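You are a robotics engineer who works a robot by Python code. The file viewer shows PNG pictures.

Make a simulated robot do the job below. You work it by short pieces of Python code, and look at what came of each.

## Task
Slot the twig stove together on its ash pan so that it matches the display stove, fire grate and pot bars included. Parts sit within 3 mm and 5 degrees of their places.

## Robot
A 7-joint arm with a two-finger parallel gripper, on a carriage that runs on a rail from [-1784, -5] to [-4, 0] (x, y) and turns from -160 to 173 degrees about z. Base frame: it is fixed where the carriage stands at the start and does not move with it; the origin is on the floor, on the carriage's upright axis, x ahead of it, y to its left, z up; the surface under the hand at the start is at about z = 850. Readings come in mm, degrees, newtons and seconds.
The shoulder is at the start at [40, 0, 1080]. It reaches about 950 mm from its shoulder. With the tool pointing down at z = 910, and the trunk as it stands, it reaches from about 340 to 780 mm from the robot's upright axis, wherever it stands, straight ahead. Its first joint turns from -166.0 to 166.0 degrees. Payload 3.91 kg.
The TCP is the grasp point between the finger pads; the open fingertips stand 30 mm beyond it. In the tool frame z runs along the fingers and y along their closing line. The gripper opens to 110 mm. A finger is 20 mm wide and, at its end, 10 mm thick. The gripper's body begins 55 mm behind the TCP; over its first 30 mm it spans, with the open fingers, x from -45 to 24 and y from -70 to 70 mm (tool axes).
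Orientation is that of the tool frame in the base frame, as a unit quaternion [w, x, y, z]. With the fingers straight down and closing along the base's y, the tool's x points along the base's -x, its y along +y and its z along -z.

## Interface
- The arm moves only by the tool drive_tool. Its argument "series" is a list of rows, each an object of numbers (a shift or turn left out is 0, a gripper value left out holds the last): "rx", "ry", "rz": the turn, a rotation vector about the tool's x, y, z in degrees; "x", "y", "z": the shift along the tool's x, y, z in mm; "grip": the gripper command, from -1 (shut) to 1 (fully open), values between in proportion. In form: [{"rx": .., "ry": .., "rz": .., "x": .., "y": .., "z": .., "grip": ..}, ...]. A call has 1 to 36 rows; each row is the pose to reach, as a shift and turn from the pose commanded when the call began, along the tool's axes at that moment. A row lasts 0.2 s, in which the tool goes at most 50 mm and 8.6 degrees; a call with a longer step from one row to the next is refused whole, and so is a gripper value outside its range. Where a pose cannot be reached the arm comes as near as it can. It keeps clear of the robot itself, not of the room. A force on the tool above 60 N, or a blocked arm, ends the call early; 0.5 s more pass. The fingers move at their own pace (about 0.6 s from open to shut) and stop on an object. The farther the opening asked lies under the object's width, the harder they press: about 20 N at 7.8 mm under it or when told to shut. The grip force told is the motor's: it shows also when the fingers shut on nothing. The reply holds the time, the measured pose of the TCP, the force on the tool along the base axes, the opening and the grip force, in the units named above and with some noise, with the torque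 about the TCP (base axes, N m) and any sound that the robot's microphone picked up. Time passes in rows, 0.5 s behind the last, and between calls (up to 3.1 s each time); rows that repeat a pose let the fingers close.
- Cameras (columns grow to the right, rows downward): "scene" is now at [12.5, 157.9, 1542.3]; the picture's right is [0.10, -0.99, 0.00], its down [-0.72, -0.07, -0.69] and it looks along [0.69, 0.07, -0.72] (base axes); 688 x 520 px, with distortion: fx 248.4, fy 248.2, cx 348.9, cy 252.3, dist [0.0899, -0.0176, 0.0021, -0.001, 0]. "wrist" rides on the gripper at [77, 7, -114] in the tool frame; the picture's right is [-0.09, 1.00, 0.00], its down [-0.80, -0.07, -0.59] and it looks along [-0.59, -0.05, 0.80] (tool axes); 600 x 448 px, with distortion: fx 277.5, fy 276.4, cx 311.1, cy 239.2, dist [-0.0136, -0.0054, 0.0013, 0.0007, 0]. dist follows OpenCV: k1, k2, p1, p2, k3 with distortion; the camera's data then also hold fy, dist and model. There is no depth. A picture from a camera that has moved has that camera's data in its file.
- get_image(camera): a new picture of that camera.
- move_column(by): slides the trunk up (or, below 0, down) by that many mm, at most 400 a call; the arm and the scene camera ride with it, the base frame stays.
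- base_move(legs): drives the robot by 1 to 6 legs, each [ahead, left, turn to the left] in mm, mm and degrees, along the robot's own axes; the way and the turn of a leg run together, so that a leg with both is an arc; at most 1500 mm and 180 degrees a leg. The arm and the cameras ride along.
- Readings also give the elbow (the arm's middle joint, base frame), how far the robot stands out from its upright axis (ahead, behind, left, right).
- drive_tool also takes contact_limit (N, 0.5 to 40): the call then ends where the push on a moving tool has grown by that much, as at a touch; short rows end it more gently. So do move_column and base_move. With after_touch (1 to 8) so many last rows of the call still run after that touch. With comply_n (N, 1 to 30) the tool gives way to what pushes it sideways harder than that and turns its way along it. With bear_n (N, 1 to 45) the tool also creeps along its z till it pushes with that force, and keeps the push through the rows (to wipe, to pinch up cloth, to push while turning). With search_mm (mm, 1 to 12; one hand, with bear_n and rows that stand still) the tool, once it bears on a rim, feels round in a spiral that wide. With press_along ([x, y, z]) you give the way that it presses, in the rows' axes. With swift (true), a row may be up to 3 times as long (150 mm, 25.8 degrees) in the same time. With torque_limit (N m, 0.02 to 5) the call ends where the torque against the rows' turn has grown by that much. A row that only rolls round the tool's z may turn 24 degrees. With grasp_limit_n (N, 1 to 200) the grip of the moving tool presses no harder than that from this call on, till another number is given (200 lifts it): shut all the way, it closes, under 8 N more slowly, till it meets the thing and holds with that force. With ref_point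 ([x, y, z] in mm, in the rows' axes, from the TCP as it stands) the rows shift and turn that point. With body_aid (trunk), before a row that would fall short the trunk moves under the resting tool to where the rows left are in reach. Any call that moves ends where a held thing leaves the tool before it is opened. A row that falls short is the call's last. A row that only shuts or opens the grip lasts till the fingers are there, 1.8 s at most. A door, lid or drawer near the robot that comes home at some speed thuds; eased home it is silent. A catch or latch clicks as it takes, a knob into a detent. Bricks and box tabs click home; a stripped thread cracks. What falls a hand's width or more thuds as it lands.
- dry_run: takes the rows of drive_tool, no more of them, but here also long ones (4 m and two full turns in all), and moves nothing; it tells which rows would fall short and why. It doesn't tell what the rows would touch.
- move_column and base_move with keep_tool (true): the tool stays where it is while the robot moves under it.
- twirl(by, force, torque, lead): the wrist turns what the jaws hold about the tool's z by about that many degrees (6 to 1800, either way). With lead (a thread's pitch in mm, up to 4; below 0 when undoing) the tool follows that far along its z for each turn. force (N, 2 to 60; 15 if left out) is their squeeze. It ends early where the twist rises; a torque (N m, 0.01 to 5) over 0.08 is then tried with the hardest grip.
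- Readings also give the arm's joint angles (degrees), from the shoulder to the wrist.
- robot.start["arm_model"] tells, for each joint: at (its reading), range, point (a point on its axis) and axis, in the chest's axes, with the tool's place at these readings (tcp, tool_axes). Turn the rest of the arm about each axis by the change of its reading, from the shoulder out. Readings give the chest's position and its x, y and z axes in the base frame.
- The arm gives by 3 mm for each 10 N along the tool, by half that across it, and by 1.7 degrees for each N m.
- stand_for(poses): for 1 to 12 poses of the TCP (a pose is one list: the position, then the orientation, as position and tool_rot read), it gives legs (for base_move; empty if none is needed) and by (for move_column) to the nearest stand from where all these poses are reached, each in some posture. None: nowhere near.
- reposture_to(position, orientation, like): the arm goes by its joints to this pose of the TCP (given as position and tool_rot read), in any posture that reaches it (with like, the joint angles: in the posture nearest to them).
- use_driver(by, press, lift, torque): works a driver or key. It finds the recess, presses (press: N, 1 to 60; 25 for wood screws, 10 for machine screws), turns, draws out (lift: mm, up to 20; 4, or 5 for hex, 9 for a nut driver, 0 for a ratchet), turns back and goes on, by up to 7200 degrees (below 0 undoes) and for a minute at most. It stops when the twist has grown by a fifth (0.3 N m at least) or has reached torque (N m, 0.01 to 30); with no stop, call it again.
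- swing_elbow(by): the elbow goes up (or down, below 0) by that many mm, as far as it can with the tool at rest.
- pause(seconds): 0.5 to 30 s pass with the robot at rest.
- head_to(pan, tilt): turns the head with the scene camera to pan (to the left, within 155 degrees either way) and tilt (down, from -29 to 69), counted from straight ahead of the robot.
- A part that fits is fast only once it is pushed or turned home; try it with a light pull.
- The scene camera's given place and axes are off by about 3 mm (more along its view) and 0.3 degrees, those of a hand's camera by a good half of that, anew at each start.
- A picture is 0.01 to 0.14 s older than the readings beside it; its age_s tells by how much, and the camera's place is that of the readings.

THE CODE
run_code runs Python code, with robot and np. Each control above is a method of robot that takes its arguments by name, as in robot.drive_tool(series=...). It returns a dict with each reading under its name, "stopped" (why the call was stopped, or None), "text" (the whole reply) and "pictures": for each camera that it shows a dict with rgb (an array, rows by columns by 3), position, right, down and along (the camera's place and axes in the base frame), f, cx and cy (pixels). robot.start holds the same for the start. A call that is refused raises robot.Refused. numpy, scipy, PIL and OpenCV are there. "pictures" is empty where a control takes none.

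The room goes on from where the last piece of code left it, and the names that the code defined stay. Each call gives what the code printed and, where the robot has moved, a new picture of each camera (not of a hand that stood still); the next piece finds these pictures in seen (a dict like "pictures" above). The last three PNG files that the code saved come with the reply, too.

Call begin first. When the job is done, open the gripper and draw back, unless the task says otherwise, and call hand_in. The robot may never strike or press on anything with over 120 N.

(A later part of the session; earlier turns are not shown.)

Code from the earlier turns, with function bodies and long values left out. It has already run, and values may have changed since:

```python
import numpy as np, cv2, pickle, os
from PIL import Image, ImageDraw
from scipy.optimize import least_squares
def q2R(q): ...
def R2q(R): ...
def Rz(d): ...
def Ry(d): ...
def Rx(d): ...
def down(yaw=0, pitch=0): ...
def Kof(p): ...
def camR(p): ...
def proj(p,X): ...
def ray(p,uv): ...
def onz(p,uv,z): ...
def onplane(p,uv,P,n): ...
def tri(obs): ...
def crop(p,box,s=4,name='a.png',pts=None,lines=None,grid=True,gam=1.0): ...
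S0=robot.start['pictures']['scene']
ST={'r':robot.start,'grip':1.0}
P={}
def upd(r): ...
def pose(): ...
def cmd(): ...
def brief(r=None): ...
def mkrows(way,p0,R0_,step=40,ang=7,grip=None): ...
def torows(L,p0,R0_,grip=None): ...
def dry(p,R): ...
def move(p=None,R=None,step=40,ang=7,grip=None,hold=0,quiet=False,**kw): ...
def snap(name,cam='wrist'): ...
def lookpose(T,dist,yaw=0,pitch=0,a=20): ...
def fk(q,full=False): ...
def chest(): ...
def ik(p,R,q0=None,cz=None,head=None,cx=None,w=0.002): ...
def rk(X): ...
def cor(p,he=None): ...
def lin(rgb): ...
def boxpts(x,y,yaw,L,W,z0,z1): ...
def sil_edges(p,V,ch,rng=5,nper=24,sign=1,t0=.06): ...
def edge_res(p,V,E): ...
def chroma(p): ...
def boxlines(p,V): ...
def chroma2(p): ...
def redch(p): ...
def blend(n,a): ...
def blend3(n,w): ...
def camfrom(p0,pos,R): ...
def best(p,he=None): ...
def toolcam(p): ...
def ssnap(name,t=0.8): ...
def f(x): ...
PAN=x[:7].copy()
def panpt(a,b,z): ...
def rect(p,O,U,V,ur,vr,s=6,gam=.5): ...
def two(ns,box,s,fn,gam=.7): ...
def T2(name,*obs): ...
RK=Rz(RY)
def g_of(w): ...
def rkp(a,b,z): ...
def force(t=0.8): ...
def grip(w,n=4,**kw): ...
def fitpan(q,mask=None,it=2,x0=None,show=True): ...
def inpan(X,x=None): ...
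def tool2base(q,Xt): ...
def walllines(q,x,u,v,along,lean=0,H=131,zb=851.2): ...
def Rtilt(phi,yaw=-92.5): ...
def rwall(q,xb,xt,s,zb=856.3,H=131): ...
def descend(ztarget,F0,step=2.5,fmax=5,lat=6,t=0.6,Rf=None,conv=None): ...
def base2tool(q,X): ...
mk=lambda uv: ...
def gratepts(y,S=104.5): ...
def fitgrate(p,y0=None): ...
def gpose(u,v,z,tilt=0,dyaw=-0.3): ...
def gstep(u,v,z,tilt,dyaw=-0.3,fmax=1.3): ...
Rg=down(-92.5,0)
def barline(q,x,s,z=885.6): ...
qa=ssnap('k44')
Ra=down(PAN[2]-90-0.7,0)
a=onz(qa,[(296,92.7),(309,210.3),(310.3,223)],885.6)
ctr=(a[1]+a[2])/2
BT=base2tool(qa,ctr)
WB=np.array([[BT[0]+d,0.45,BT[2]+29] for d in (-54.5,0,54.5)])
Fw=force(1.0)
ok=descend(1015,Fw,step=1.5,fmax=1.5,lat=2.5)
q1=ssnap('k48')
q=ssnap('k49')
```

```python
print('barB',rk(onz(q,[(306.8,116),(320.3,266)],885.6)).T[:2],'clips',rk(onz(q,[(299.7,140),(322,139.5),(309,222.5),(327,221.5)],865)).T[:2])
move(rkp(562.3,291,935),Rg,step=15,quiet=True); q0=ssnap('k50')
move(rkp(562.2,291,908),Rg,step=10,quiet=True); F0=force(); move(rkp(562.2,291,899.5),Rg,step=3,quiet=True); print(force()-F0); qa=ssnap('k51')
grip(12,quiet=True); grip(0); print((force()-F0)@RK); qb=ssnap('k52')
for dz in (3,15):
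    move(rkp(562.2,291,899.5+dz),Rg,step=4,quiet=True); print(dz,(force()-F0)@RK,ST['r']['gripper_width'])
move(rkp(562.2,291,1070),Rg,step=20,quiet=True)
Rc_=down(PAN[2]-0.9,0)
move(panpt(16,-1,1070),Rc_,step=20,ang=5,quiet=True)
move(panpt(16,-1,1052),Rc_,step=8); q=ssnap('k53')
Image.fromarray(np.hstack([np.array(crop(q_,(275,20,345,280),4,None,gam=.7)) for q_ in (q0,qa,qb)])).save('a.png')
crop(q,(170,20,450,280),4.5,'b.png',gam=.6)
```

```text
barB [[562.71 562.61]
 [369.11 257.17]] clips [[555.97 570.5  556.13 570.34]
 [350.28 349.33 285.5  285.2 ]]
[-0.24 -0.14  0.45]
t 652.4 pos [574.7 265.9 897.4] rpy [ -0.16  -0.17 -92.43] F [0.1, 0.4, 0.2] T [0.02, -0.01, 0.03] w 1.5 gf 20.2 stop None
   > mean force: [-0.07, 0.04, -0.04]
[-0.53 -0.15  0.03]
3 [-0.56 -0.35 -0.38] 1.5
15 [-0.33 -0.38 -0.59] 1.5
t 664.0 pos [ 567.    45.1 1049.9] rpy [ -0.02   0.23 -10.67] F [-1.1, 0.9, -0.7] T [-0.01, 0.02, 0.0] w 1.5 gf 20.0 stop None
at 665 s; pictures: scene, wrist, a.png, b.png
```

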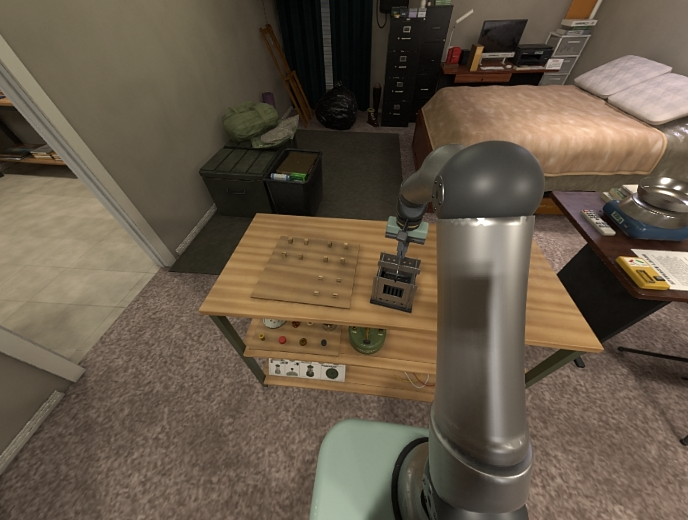

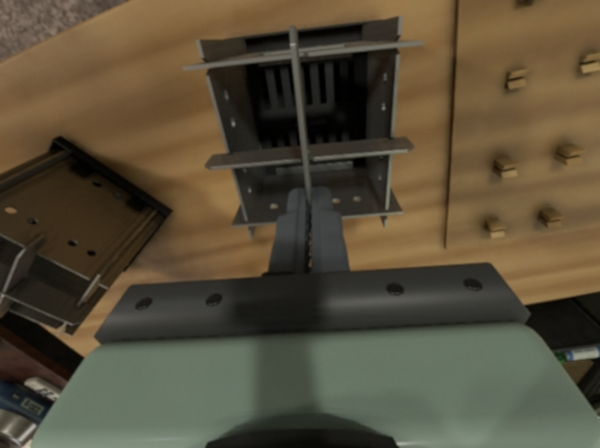

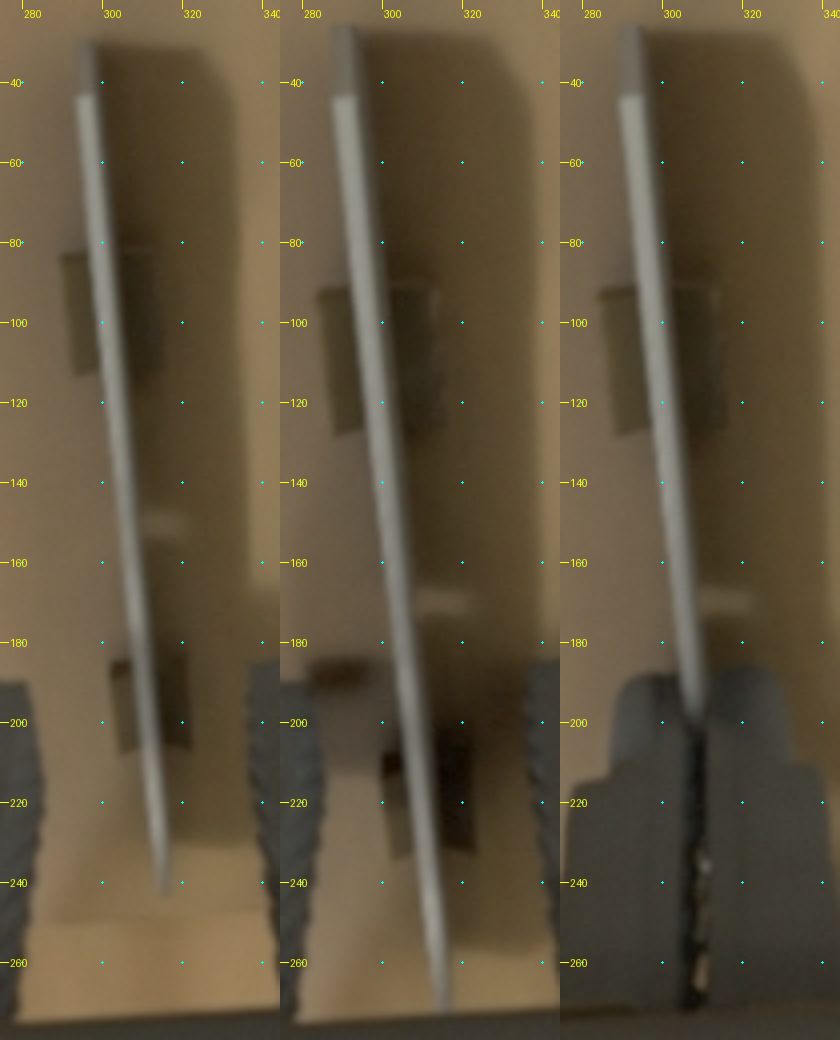

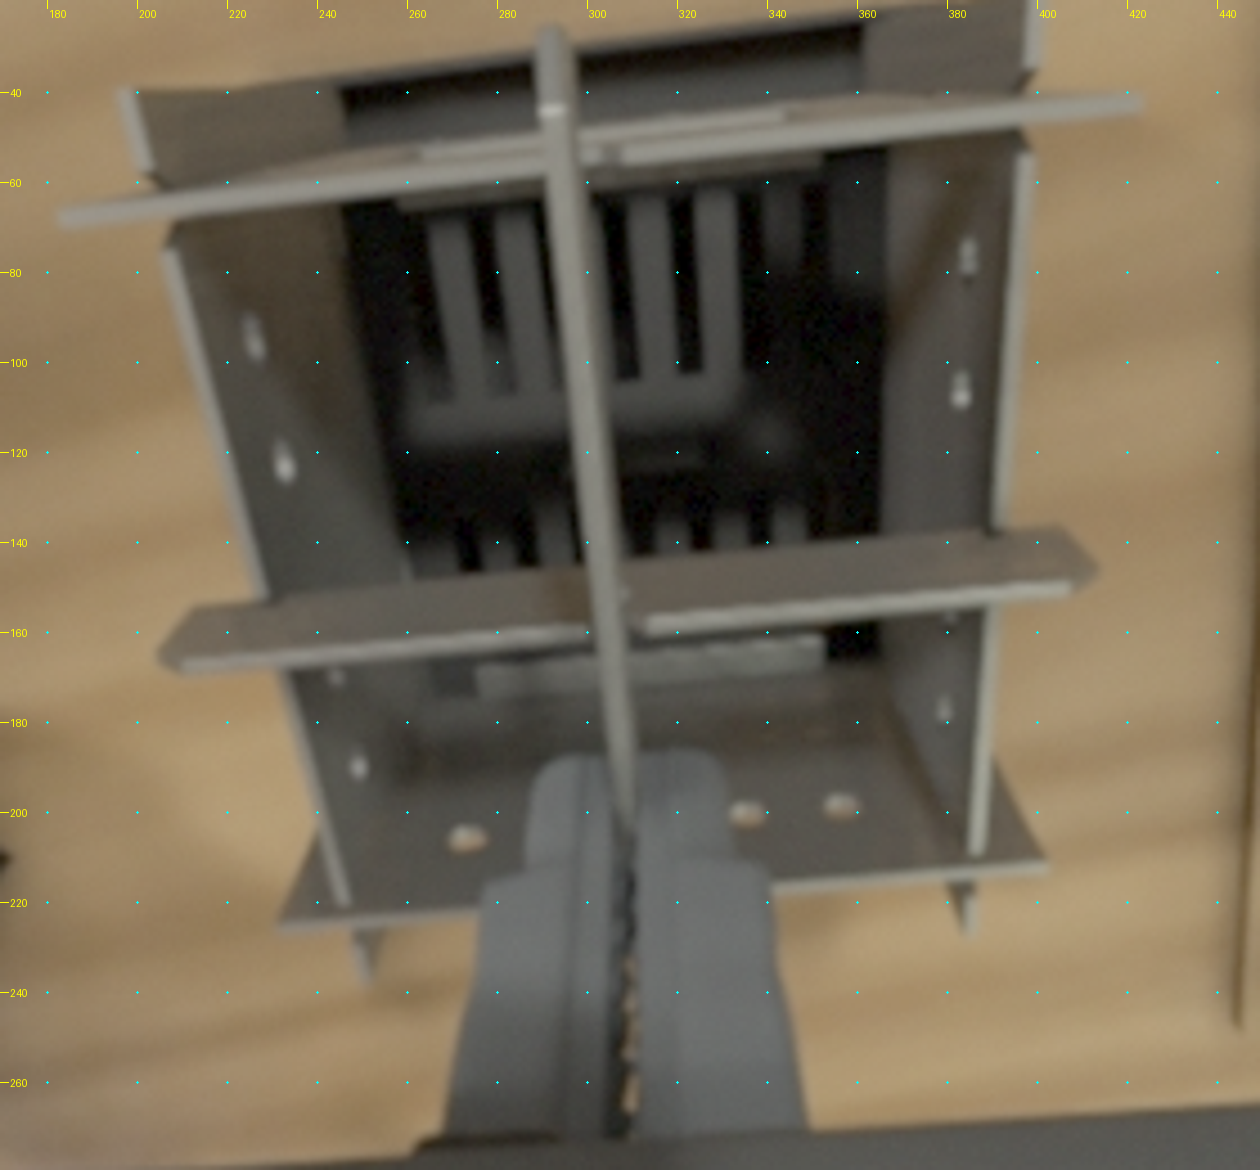

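```python
print(rk(onz(q0,[(295.7,43.3),(315.5,243)],885.6)).T[:2], rk(onz(qb,[(292.2,43.3)],885.6)))
c=base2tool(qb,onz(qb,[(292.2,43.3),(307.5,195)],885.6)); print(c)
WB=np.array([[c[0,0]-60.6+d,0.4,c[0,2]+29] for d in (54.5,0,-54.5)])
for z_ in (981,982,983):
    a=inpan(onz(q,[(182,68),(423.5,42.3),(231.3,225.3),(402.5,212.3)],z_)); print(z_,np.linalg.norm(a[0::2]-a[1::2],axis=1),((a[0::2]+a[1::2])/2)[:,:2].ravel())
    a=inpan(onz(q,[(209.5,167.7),(407.3,150.3),(312.7,158.3)],z_+19)); print('  bar',np.linalg.norm(a[0]-a[1]),a[:,:2].ravel(),(a[0]+a[1])/2)
print(inpan(tool2base(q,WB)))
```

```text
[[562.14 562.17]
 [367.99 245.71]] [[562.84 367.89 885.6 ]]
[[77.2   0.54 13.45]
 [12.68  0.26 13.68]]
981 [136.1  134.74] [-55.28   1.19  53.52  -0.21]
  bar 121.89154932063549 [ -2.78 -61.79  -1.17  60.09  -2.     2.96] [  -1.97   -0.85 1000.  ]
982 [135.36 134.01] [-55.32   1.23  52.9   -0.17]
  bar 121.15748641221317 [ -3.14 -61.37  -1.53  59.78  -2.35   2.99] [  -2.33   -0.8  1001.  ]
983 [134.63 133.29] [-55.35   1.27  52.28  -0.13]
  bar 120.42342350379084 [ -3.49 -60.95  -1.89  59.46  -2.71   3.02] [  -2.69   -0.74 1002.  ]
[[ -55.16    0.56 1009.35]
 [  -0.66   -0.28 1009.16]
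 [  53.83   -1.12 1008.97]]
at 665 s; pictures: none, as the robot has not moved
```

```python
move(panpt(14.6,-0.75,1047),Rc_,step=3,quiet=True)
Fw=force(1.0); print(Fw)
ok=descend(1017,Fw,step=2,fmax=1.3,lat=2.5)
if ok: descend(1010,Fw,step=.7,fmax=1.0,lat=3)
q=ssnap('k54'); crop(q,(150,20,470,280),4,'b.png',gam=.6)
```

```text
[-0.23 -0.23 -0.64]
1045.0 meas [  16.12   -0.66 1043.6 ] F [ 0.07 -0.06  0.1 ] T [-0.04 -0.02 -0.01] w 1.5 []
1043.0 meas [  15.65   -0.33 1043.1 ] F [0.33 0.19 0.11] T [-0.   -0.04  0.01] w 1.5 []
1041.0 meas [  15.62    0.98 1039.7 ] F [0.22 0.39 0.02] T [-0.01 -0.02  0.01] w 1.5 []
1039.0 meas [  15.46   -0.37 1039.  ] F [0.07 0.4  0.21] T [ 0.02 -0.01  0.02] w 1.5 []
1037.0 meas [  14.87    0.64 1036.7 ] F [-0.09  0.52 -0.11] T [-0.   -0.04  0.  ] w 1.5 []
1035.0 meas [  15.63    0.37 1035.6 ] F [0.16 0.16 0.17] T [ 0.02 -0.03  0.  ] w 1.5 []
1033.0 meas [  15.39   -0.58 1031.4 ] F [0.01 0.01 0.3 ] T [-0.01 -0.   -0.01] w 1.5 []
1031.0 meas [  16.04    0.95 1029.3 ] F [-0.09  0.26  0.24] T [-0.01  0.01 -0.03] w 1.5 []
1029.0 meas [  15.72   -0.12 1028.2 ] F [ 0.13  0.5  -0.05] T [-0.01 -0.   -0.01] w 1.5 []
1027.0 meas [  14.85   -0.98 1025.4 ] F [-0.06  0.04  0.11] T [ 0.03 -0.02  0.01] w 1.5 []
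1025.0 meas [  15.5    -0.06 1024.2 ] F [0.02 0.02 0.06] T [-0.01  0.03 -0.03] w 1.5 []
1023.0 meas [  15.06   -0.44 1023.2 ] F [0.41 0.08 0.33] T [ 0.03 -0.02  0.  ] w 1.5 []
1021.0 meas [  15.22   -0.21 1019.7 ] F [ 0.02 -0.15  0.08] T [ 0.02 -0.03  0.01] w 1.5 []
1019.0 meas [  15.99    0.03 1018.1 ] F [ 0.33  0.37 -0.19] T [-0.04  0.01  0.02] w 1.5 []
1017 meas [  16.38   -0.41 1016.  ] F [0.19 0.15 0.05] T [-0.06 -0.02 -0.03] w 1.5 []
1016.3 meas [  15.71   -1.24 1015.7 ] F [ 0.57  0.49 -0.12] T [-0.05 -0.03  0.01] w 1.5 []
1015.6 meas [  15.71   -1.24 1015.7 ] F [ 0.08 -0.07 -0.01] T [-0.02 -0.    0.02] w 1.5 []
1014.9 meas [  14.93   -0.87 1014.9 ] F [0.52 0.48 0.11] T [-0.01  0.03  0.02] w 1.5 []
1014.2 meas [  16.1    -0.56 1013.1 ] F [ 0.36  0.   -0.14] T [-0.01 -0.02 -0.01] w 1.5 []
1013.5 meas [  16.1    -0.56 1013.1 ] F [-0.07  0.18 -0.2 ] T [-0.01  0.01 -0.01] w 1.5 []
1012.8 meas [  14.9    -1.28 1012.3 ] F [-0.11  0.09  0.83] T [ 0.    0.   -0.02] w 1.5 []
1012.1 meas [  14.9    -1.28 1012.2 ] F [0.12 0.5  2.89] T [-0.02 -0.14  0.  ] w 1.5 []
at 692 s; pictures: scene, wrist, b.png
```

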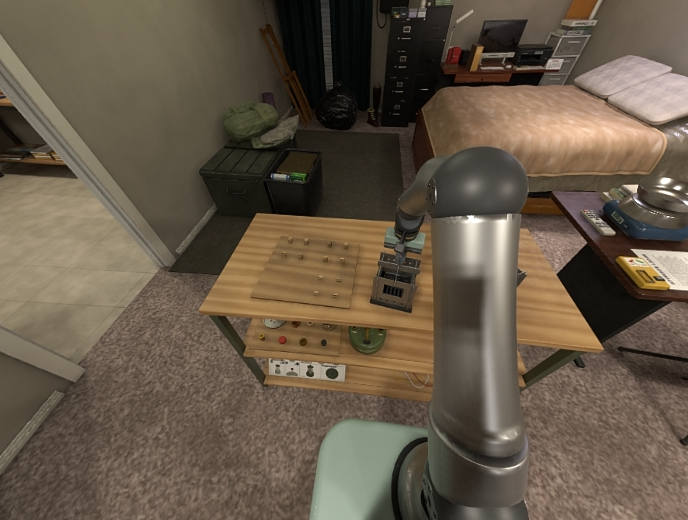

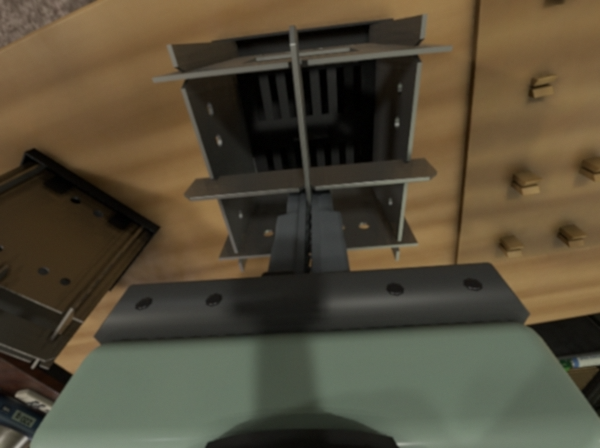

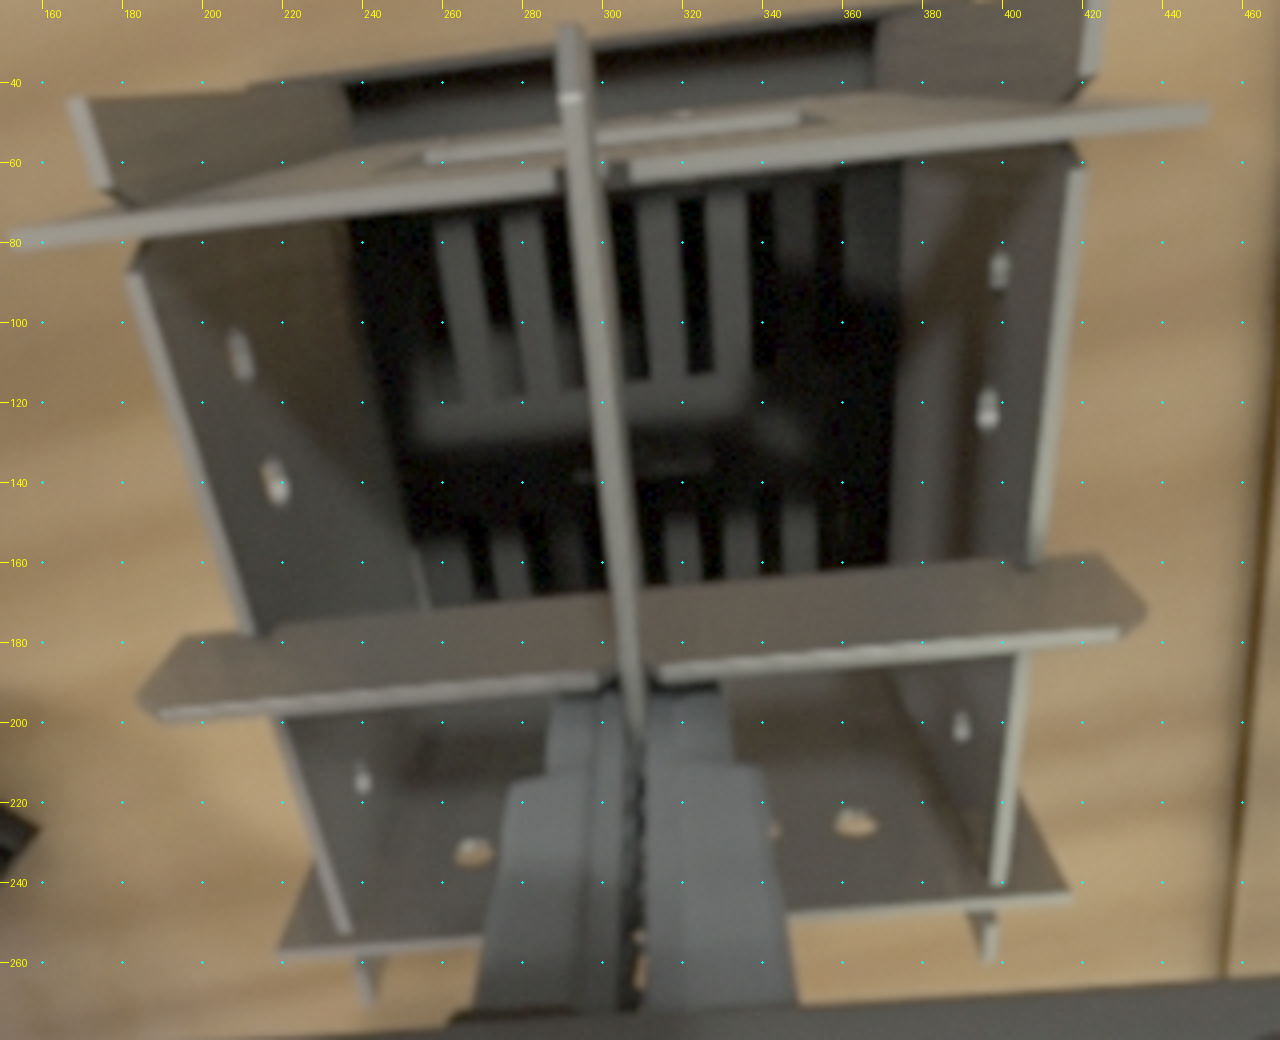

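```python
move(panpt(14.6,-0.75,1012.8),Rc_,quiet=True)
grip(6,quiet=True); grip(22,quiet=True)
move(panpt(14.6,-0.75,1085),Rc_,step=10,quiet=True); move(grip=1,hold=3,quiet=True)
C=panpt(0,0,925)
fv=[(-100,-20,310),(-55,-20,310),(-10,-28,310),(-10,8,300),(35,-20,310),(80,-20,310)]
for i,(yw,pt,d) in enumerate(fv):
    p,R=lookpose(C,d,yw,pt,a=19); t=dry(p,R); print(i,p,t[:50])
    if 'every' in t and p[2]>1065:
        move(p,R,quiet=True); ssnap('f%d'%i)
for fn,ns in [('a.png',['f0','f1']),('b.png',['f2','f3']),('c.png',['f4','f5'])]:
    Image.fromarray(np.hstack([np.array(crop(P[n],(205,10,425,270),3.6,None,gam=.65)) for n in ns if n in P])).save(fn)
```

```text
0 [ 568.03  130.32 1085.02] every row is in reach
1 [ 505.14  118.18 1085.02] every row is in reach
2 [ 448.13   68.85 1071.82] every row is in reach
3 [ 554.71   49.75 1095.75] every row is in reach
4 [ 481.4     2.23 1085.02] every row is in reach
5 [ 534.45  -33.65 1085.02] every row is in reach
at 715 s; pictures: scene, wrist, a.png, b.png, c.png
```

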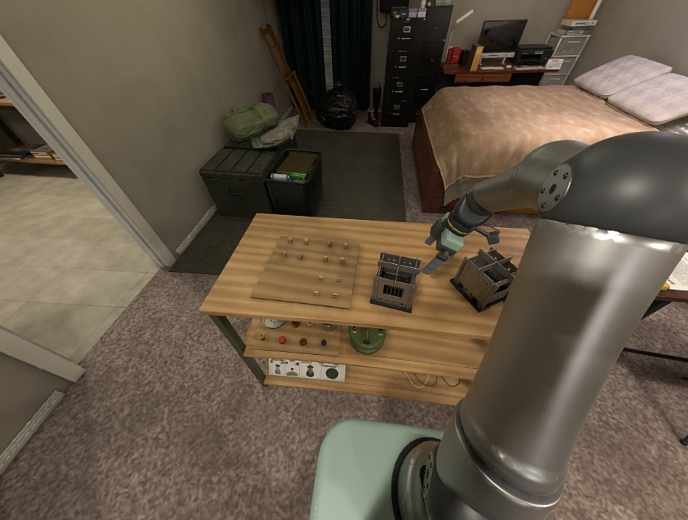

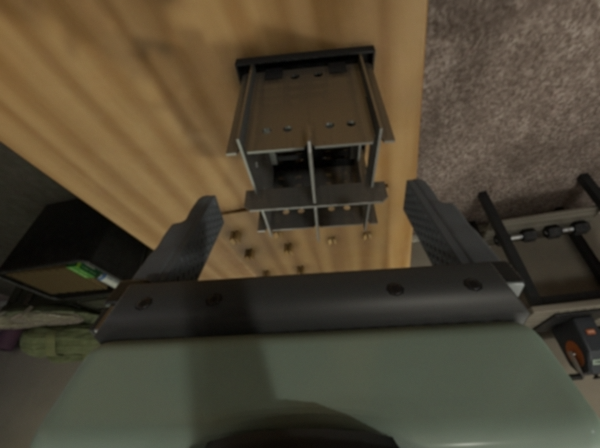

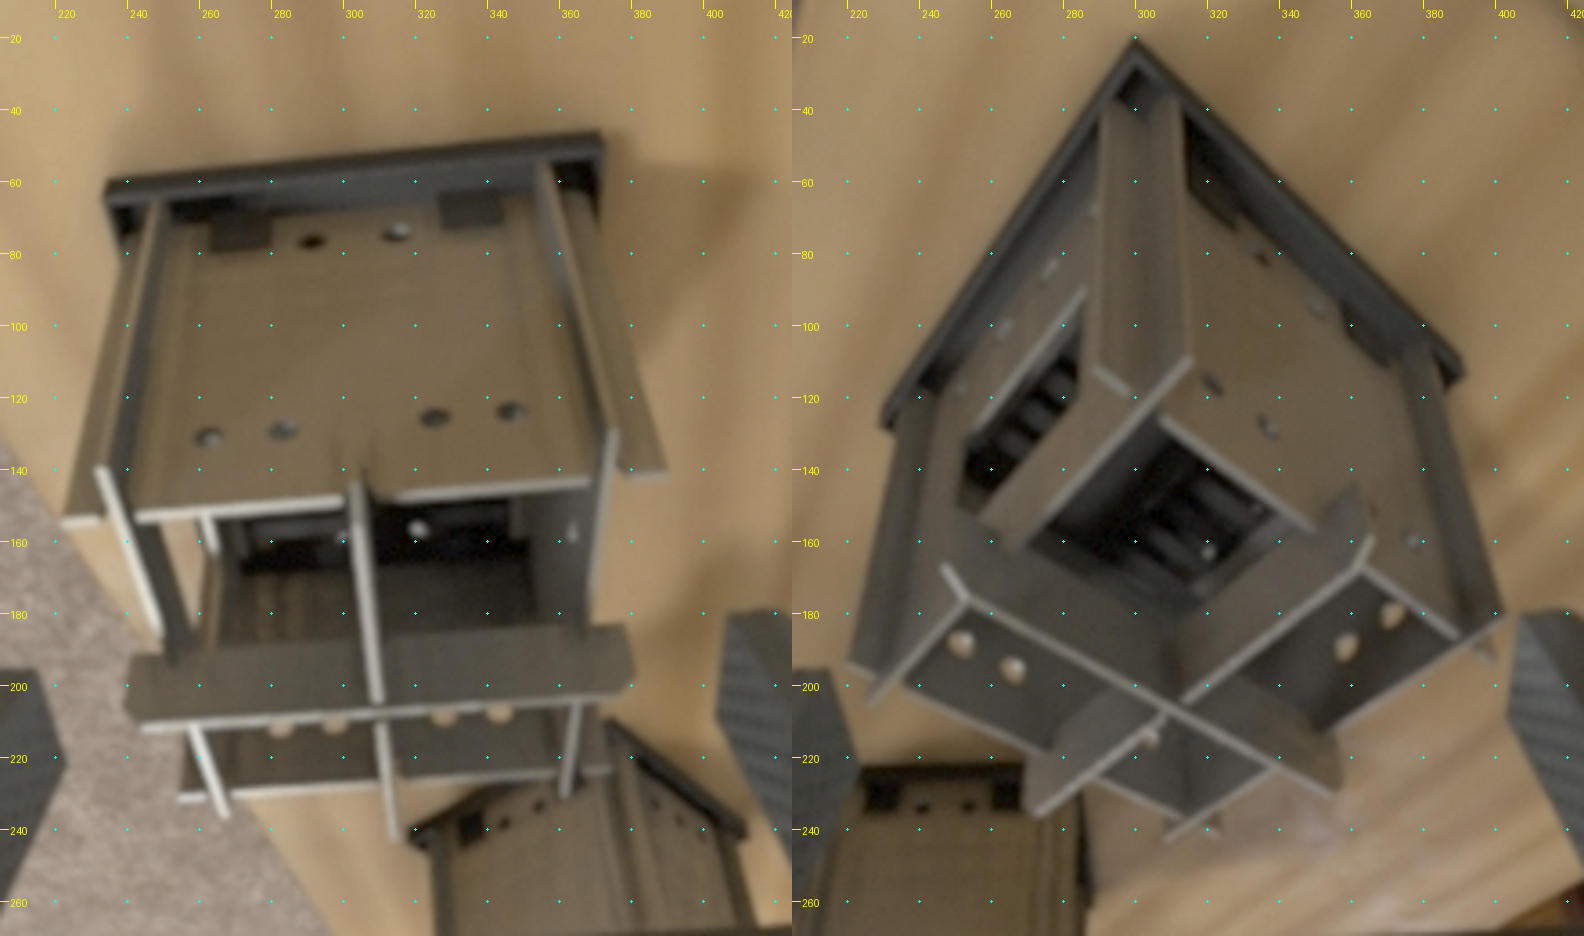

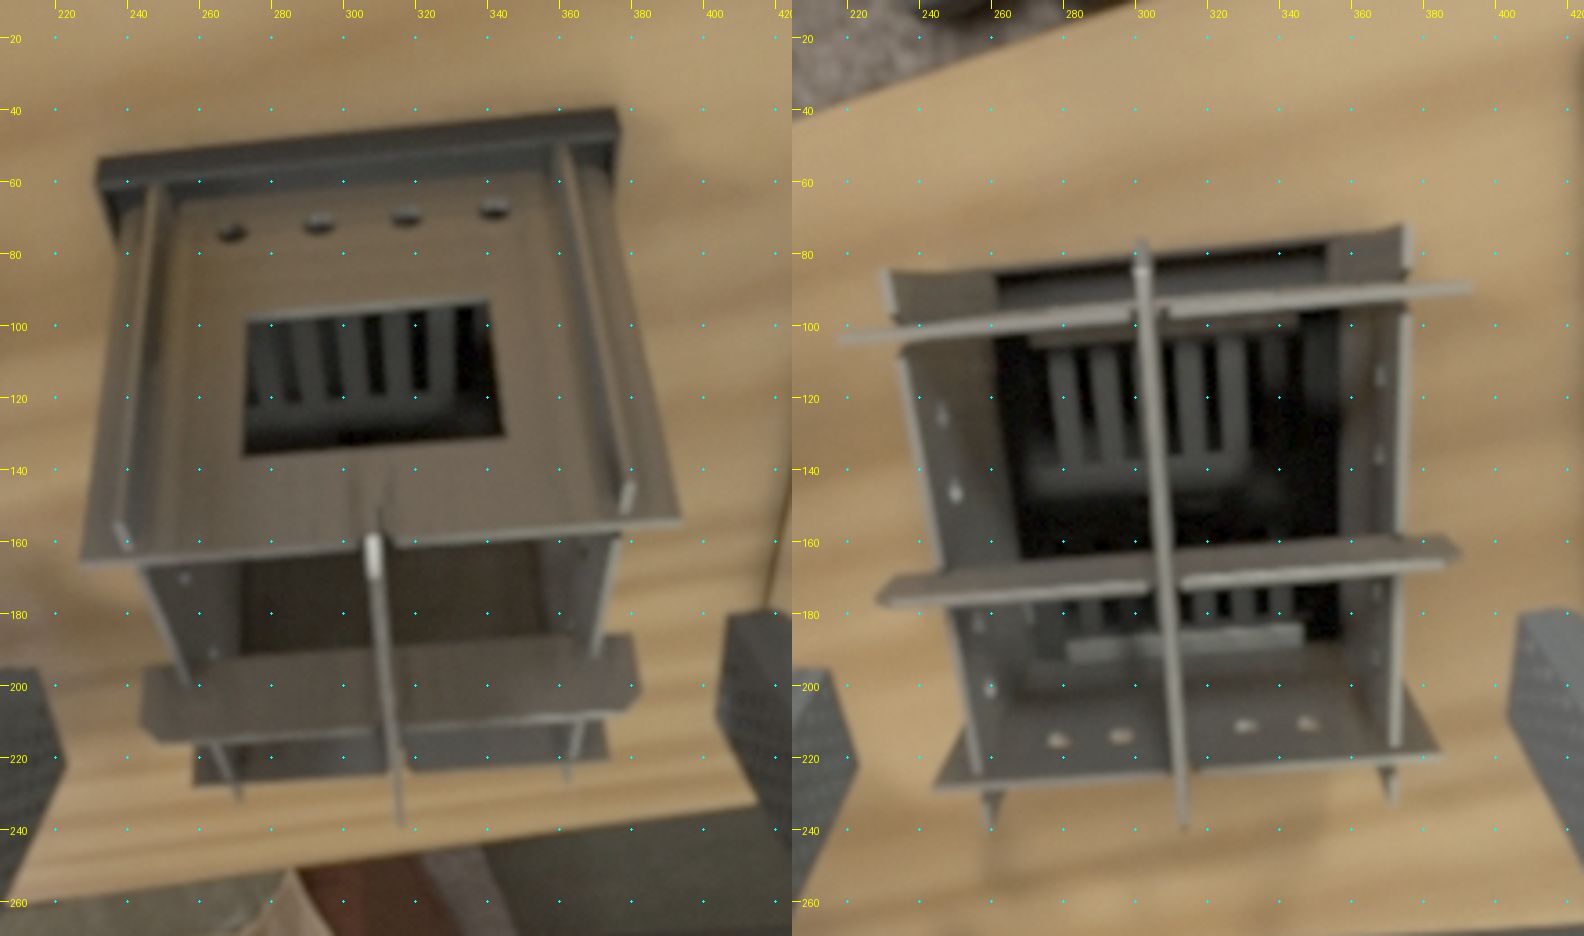

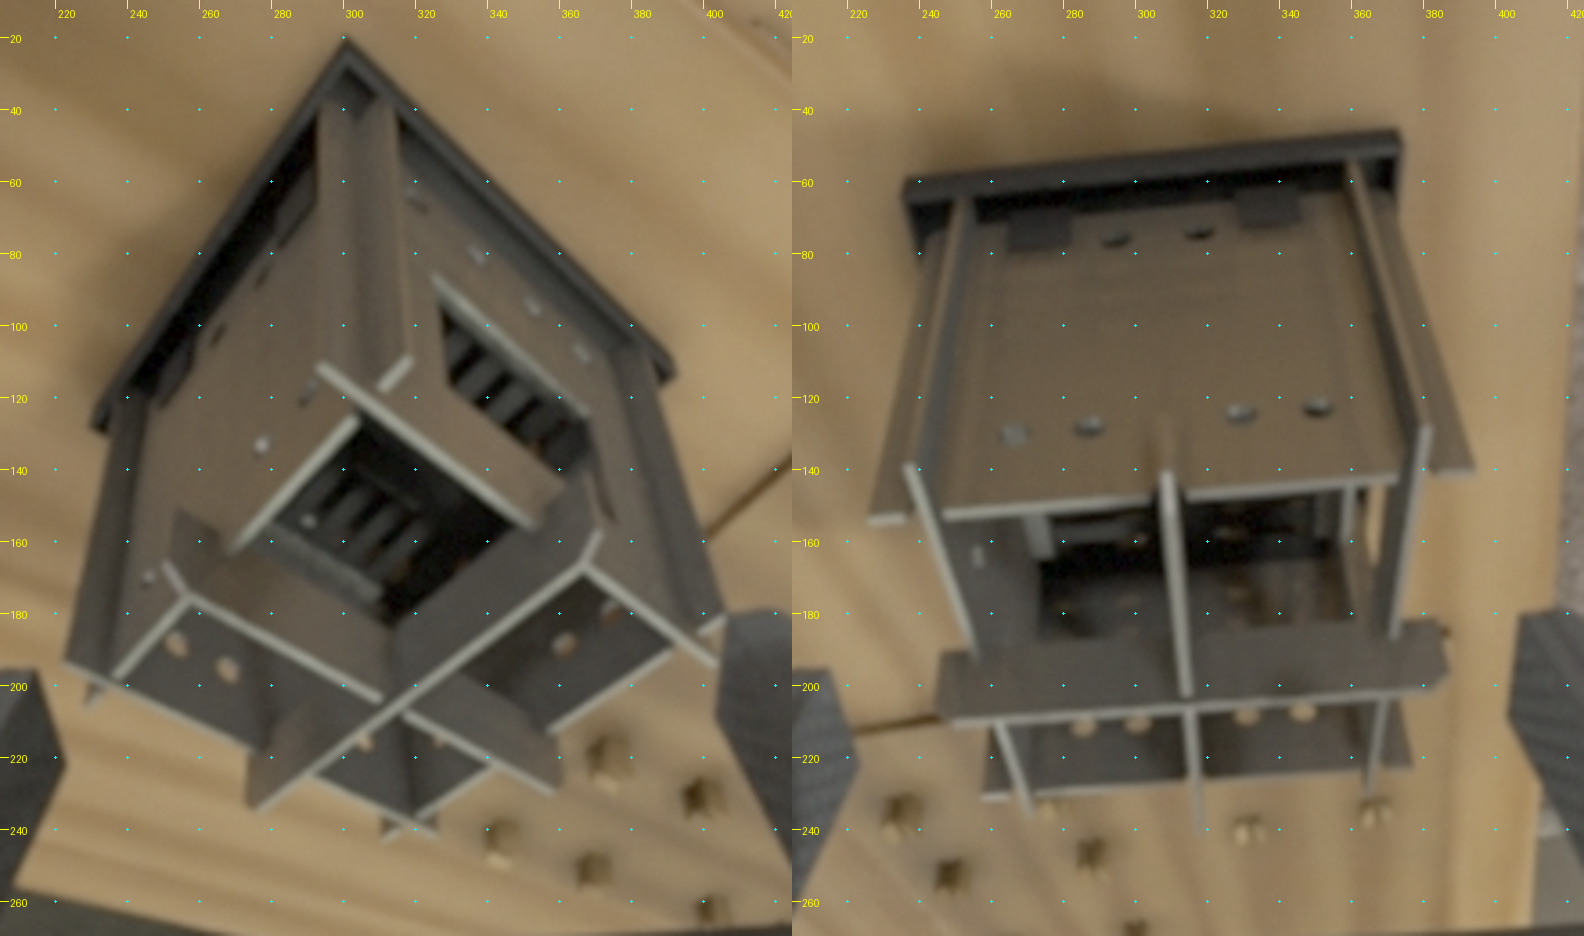

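```python
O={'f0':dict(pNL=(105,198),pFL=(605,147),Ln=(63,522),Lf=(668,473),Dl=(101,467),Dr=(227,817),Bl=(613,429),Br=(565,798),Rn=(178,799),Rf=(611,769),Un=(142,729),Uf=(619,692),Ar=(395,840)),
'f5':dict(pFR=(902,197),pNR=(1404,144),Rf=(869,522),Rn=(1475,471),Br=(909,464),Bl=(1031,815),Dr=(1426,426),Dl=(1369,795),Lf=(982,798),Ln=(1413,766),Uf=(952,723),Un=(1432,690),Ar=(1170,511),Al=(1199,835)),
'f2':dict(pNR=(95,185),pNL=(621,130),Dr=(80,563),Dl=(682,520),Rn=(119,521),Rf=(240,802),Ln=(630,482),Lf=(567,783),Br=(192,786),Bl=(609,760),Ar=(158,742),Al=(628,711),Un=(373,576),Uf=(400,827)),
'f3':dict(Dr=(837,340),Dl=(1474,287),Rn=(886,269),Rf=(992,831),Ln=(1408,224),Lf=(1394,805),Br=(932,790),Bl=(1443,756),Ar=(893,604),Al=(1444,564),Un=(1142,270),Uf=(1184,831)),
'f1':dict(Ln=(1097,370),Lf=(1495,660),Dl=(1190,359),Dr=(868,702),Rn=(848,666),Bl=(1504,616),Br=(1166,839),Rf=(1220,832),Un=(967,597),Uf=(1335,796),Al=(1362,568),Ar=(1036,815),pNL=(1135,52),pNR=(879,425),pFL=(1465,376)),
'f4':dict(Dr=(319,367),Dl=(716,665),Rn=(411,359),Rf=(87,705),Br=(64,663),Bl=(439,835),Ln=(724,617),Lf=(383,840),Ar=(187,598),Al=(555,794),Un=(585,566),Uf=(256,810),pNR=(347,52),pFR=(89,427),pNL=(677,374))}
vw=list(O); OO={n:{k:(205+(x%792)/3.6-.5,10+y/3.6-.5) for k,(x,y) in O[n].items()} for n in vw}
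ks=sorted({k for n in vw for k in O[n]}); Q={n:best(P[n]) for n in vw}
X0=np.array([tri([(Q[n],OO[n][k]) for n in vw if k in OO[n]])[0] for k in ks])
def f(x):
    X=x[:X0.size].reshape(-1,3); c=x[X0.size:].reshape(-1,6); r=[]
    for i,n in enumerate(vw):
        idx=[ks.index(k) for k in OO[n]]; r.append(((proj(cor(Q[n],c[i]),X[idx])-np.array(list(OO[n].values())))/.4).ravel()); r.append(c[i]/[.6,.6,.6,.15,.15,.15])
    return np.concatenate(r)
s=least_squares(f,np.r_[X0.ravel(),np.zeros(36)],loss='soft_l1'); X=dict(zip(ks,s.x[:X0.size].reshape(-1,3))); print('rms px',np.std(s.fun)*.4)
pc=(X['pNL']+X['pNR']+X['pFL']+X['pFR'])/4; du=(X['pFL']+X['pFR']-X['pNL']-X['pNR']); dv=(X['pNL']+X['pFL']-X['pNR']-X['pFR'])
yw=(np.degrees(np.arctan2(du[1],du[0]))+np.degrees(np.arctan2(dv[1],dv[0]))-90)/2; print(pc,yw)
Y={k:(X[k]-[pc[0],pc[1],0])@Rz(yw) for k in ks}
print({k:Y[k] for k in ks if k[0]=='p'})
for nm,a,b in [('left','Ln','Lf'),('right','Rn','Rf'),('door','Dr','Dl'),('back','Br','Bl'),('barA','Ar','Al'),('barB','Un','Uf')]:
    print(nm,'mid',(Y[a]+Y[b])/2,'ends',Y[a],Y[b])
```

```text
rms px 0.3369057680833348
[550.85  48.54 863.57] -10.436292262496238
{'pFL': array([ 69.74,  69.98, 862.88]), 'pFR': array([ 68.79, -69.68, 865.21]), 'pNL': array([-69.44,  69.46, 862.81]), 'pNR': array([-69.09, -69.76, 863.38])}
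left mid [ -0.44  54.34 983.13] ends [-67.26  54.24 983.23] [ 66.39  54.43 983.04]
right mid [ -0.62 -53.69 983.01] ends [-67.65 -53.64 983.39] [ 66.4  -53.75 982.62]
door mid [-55.08   0.71 983.32] ends [-55.3  -66.31 983.22] [-54.86  67.73 983.42]
back mid [ 53.13  -0.34 982.92] ends [ 53.26 -67.17 982.87] [ 53.    66.48 982.97]
barA mid [ -0.95  -0.17 998.56] ends [ -1.33 -61.92 998.81] [ -0.56  61.59 998.31]
barB mid [ -1.21  -0.24 998.89] ends [-62.79   0.17 999.36] [ 60.37  -0.65 998.42]
at 715 s; pictures: none, as the robot has not moved
```

```python
Rf=Rz(yw); Oc=np.array([pc[0],pc[1],885.7])
Image.fromarray(np.hstack([rect(best(P[n]),Oc,Rf[:,1],Rf[:,0],(-60,60),(-60,60),4.5,.5) for n in ['f2','f3','k42']])).save('a.png')
p0,R_=cmd(); move(p0+[0,0,60],R_,quiet=True)
move([440,300,1170],down(0,0),grip=1); upd(robot.pause(seconds=3)); brief()
sc=snap('s9','scene')
crop(sc,(240,210,560,340),4,'b.png',grid=False,gam=.8)
print('display corner now',onz(sc,[(479,312.5)],855),'at start',onz(S0,[(485.8,302)],855))
```

```text
t 718.8 pos [ 438.8  299.8 1169.7] rpy [-0.23 -0.11  0.  ] F [-0.1, -0.7, -0.4] T [0.02, 0.01, -0.02] w 109.5 gf 0.0 stop None
t 721.8 pos [ 438.9  299.5 1169.5] rpy [-0.11 -0.11  0.11] F [0.7, -0.4, -0.5] T [-0.01, -0.03, -0.01] w 109.5 gf 0.0 stop None
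   > mean force: [0.06, -0.15, 0.07]
display corner now [[ 493.34 -226.5   855.  ]] at start [[ 496.43 -226.93  855.  ]]
at 722 s; pictures: scene, wrist, a.png, b.png
```

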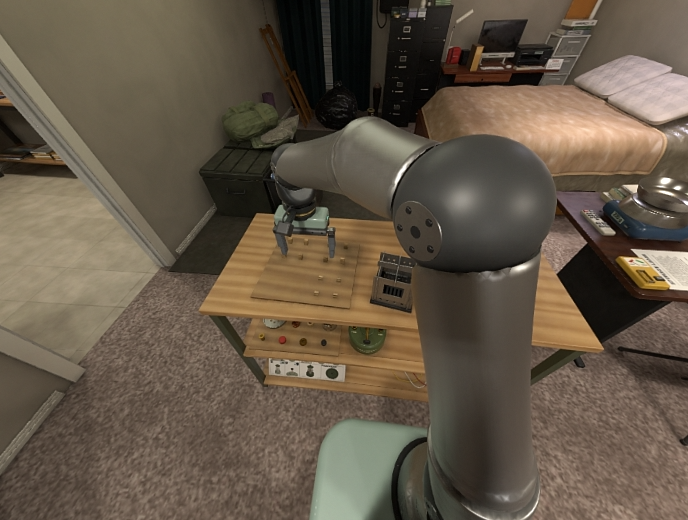

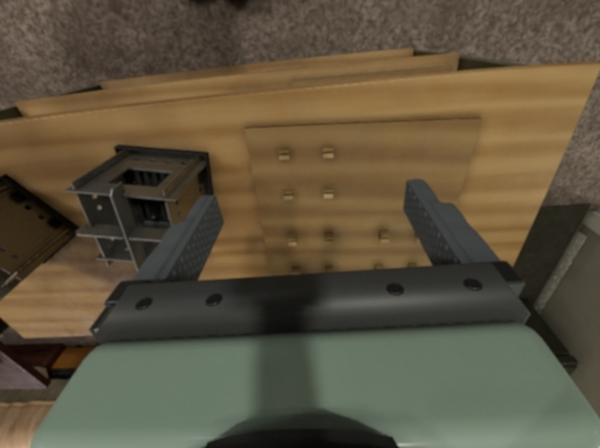

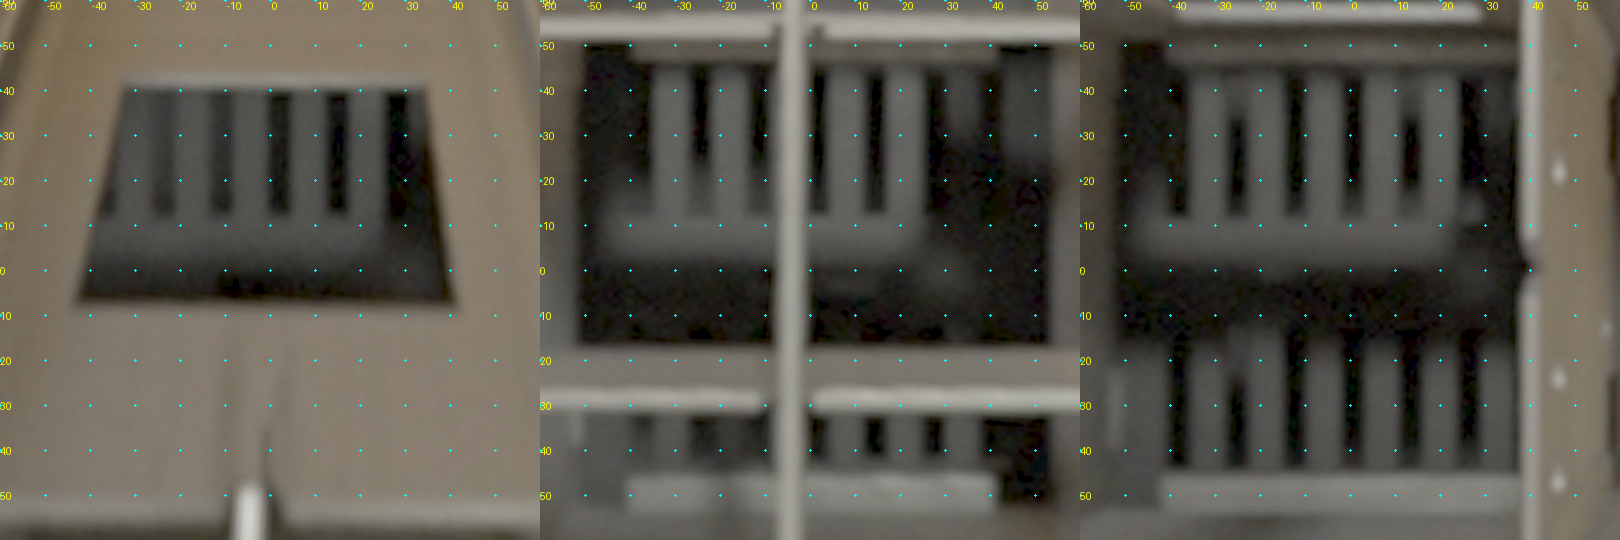

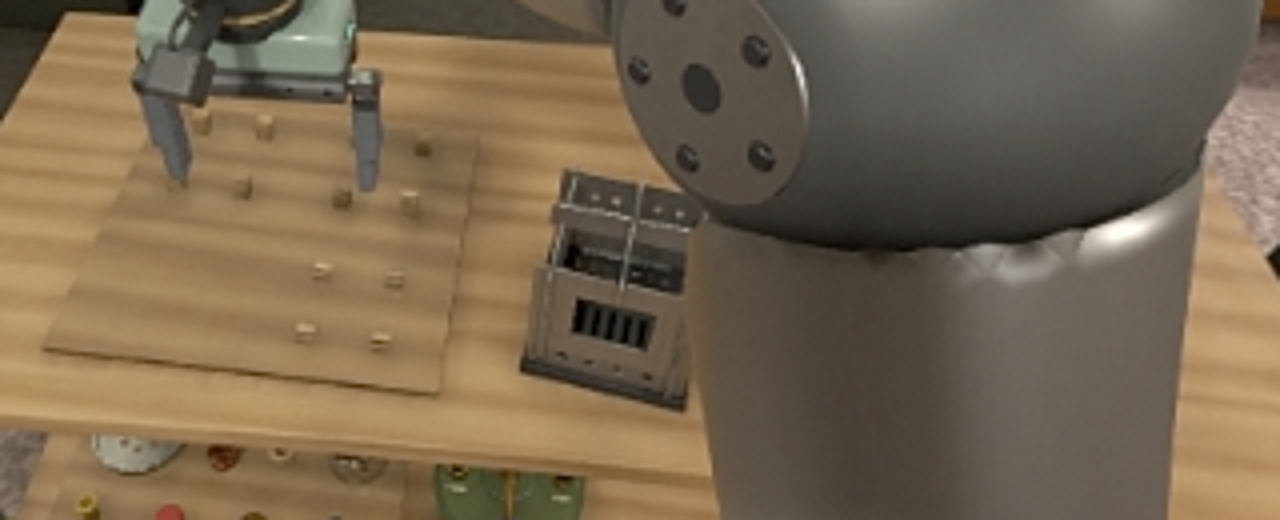

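Request:
hand_in()

```text
Handed in.
```

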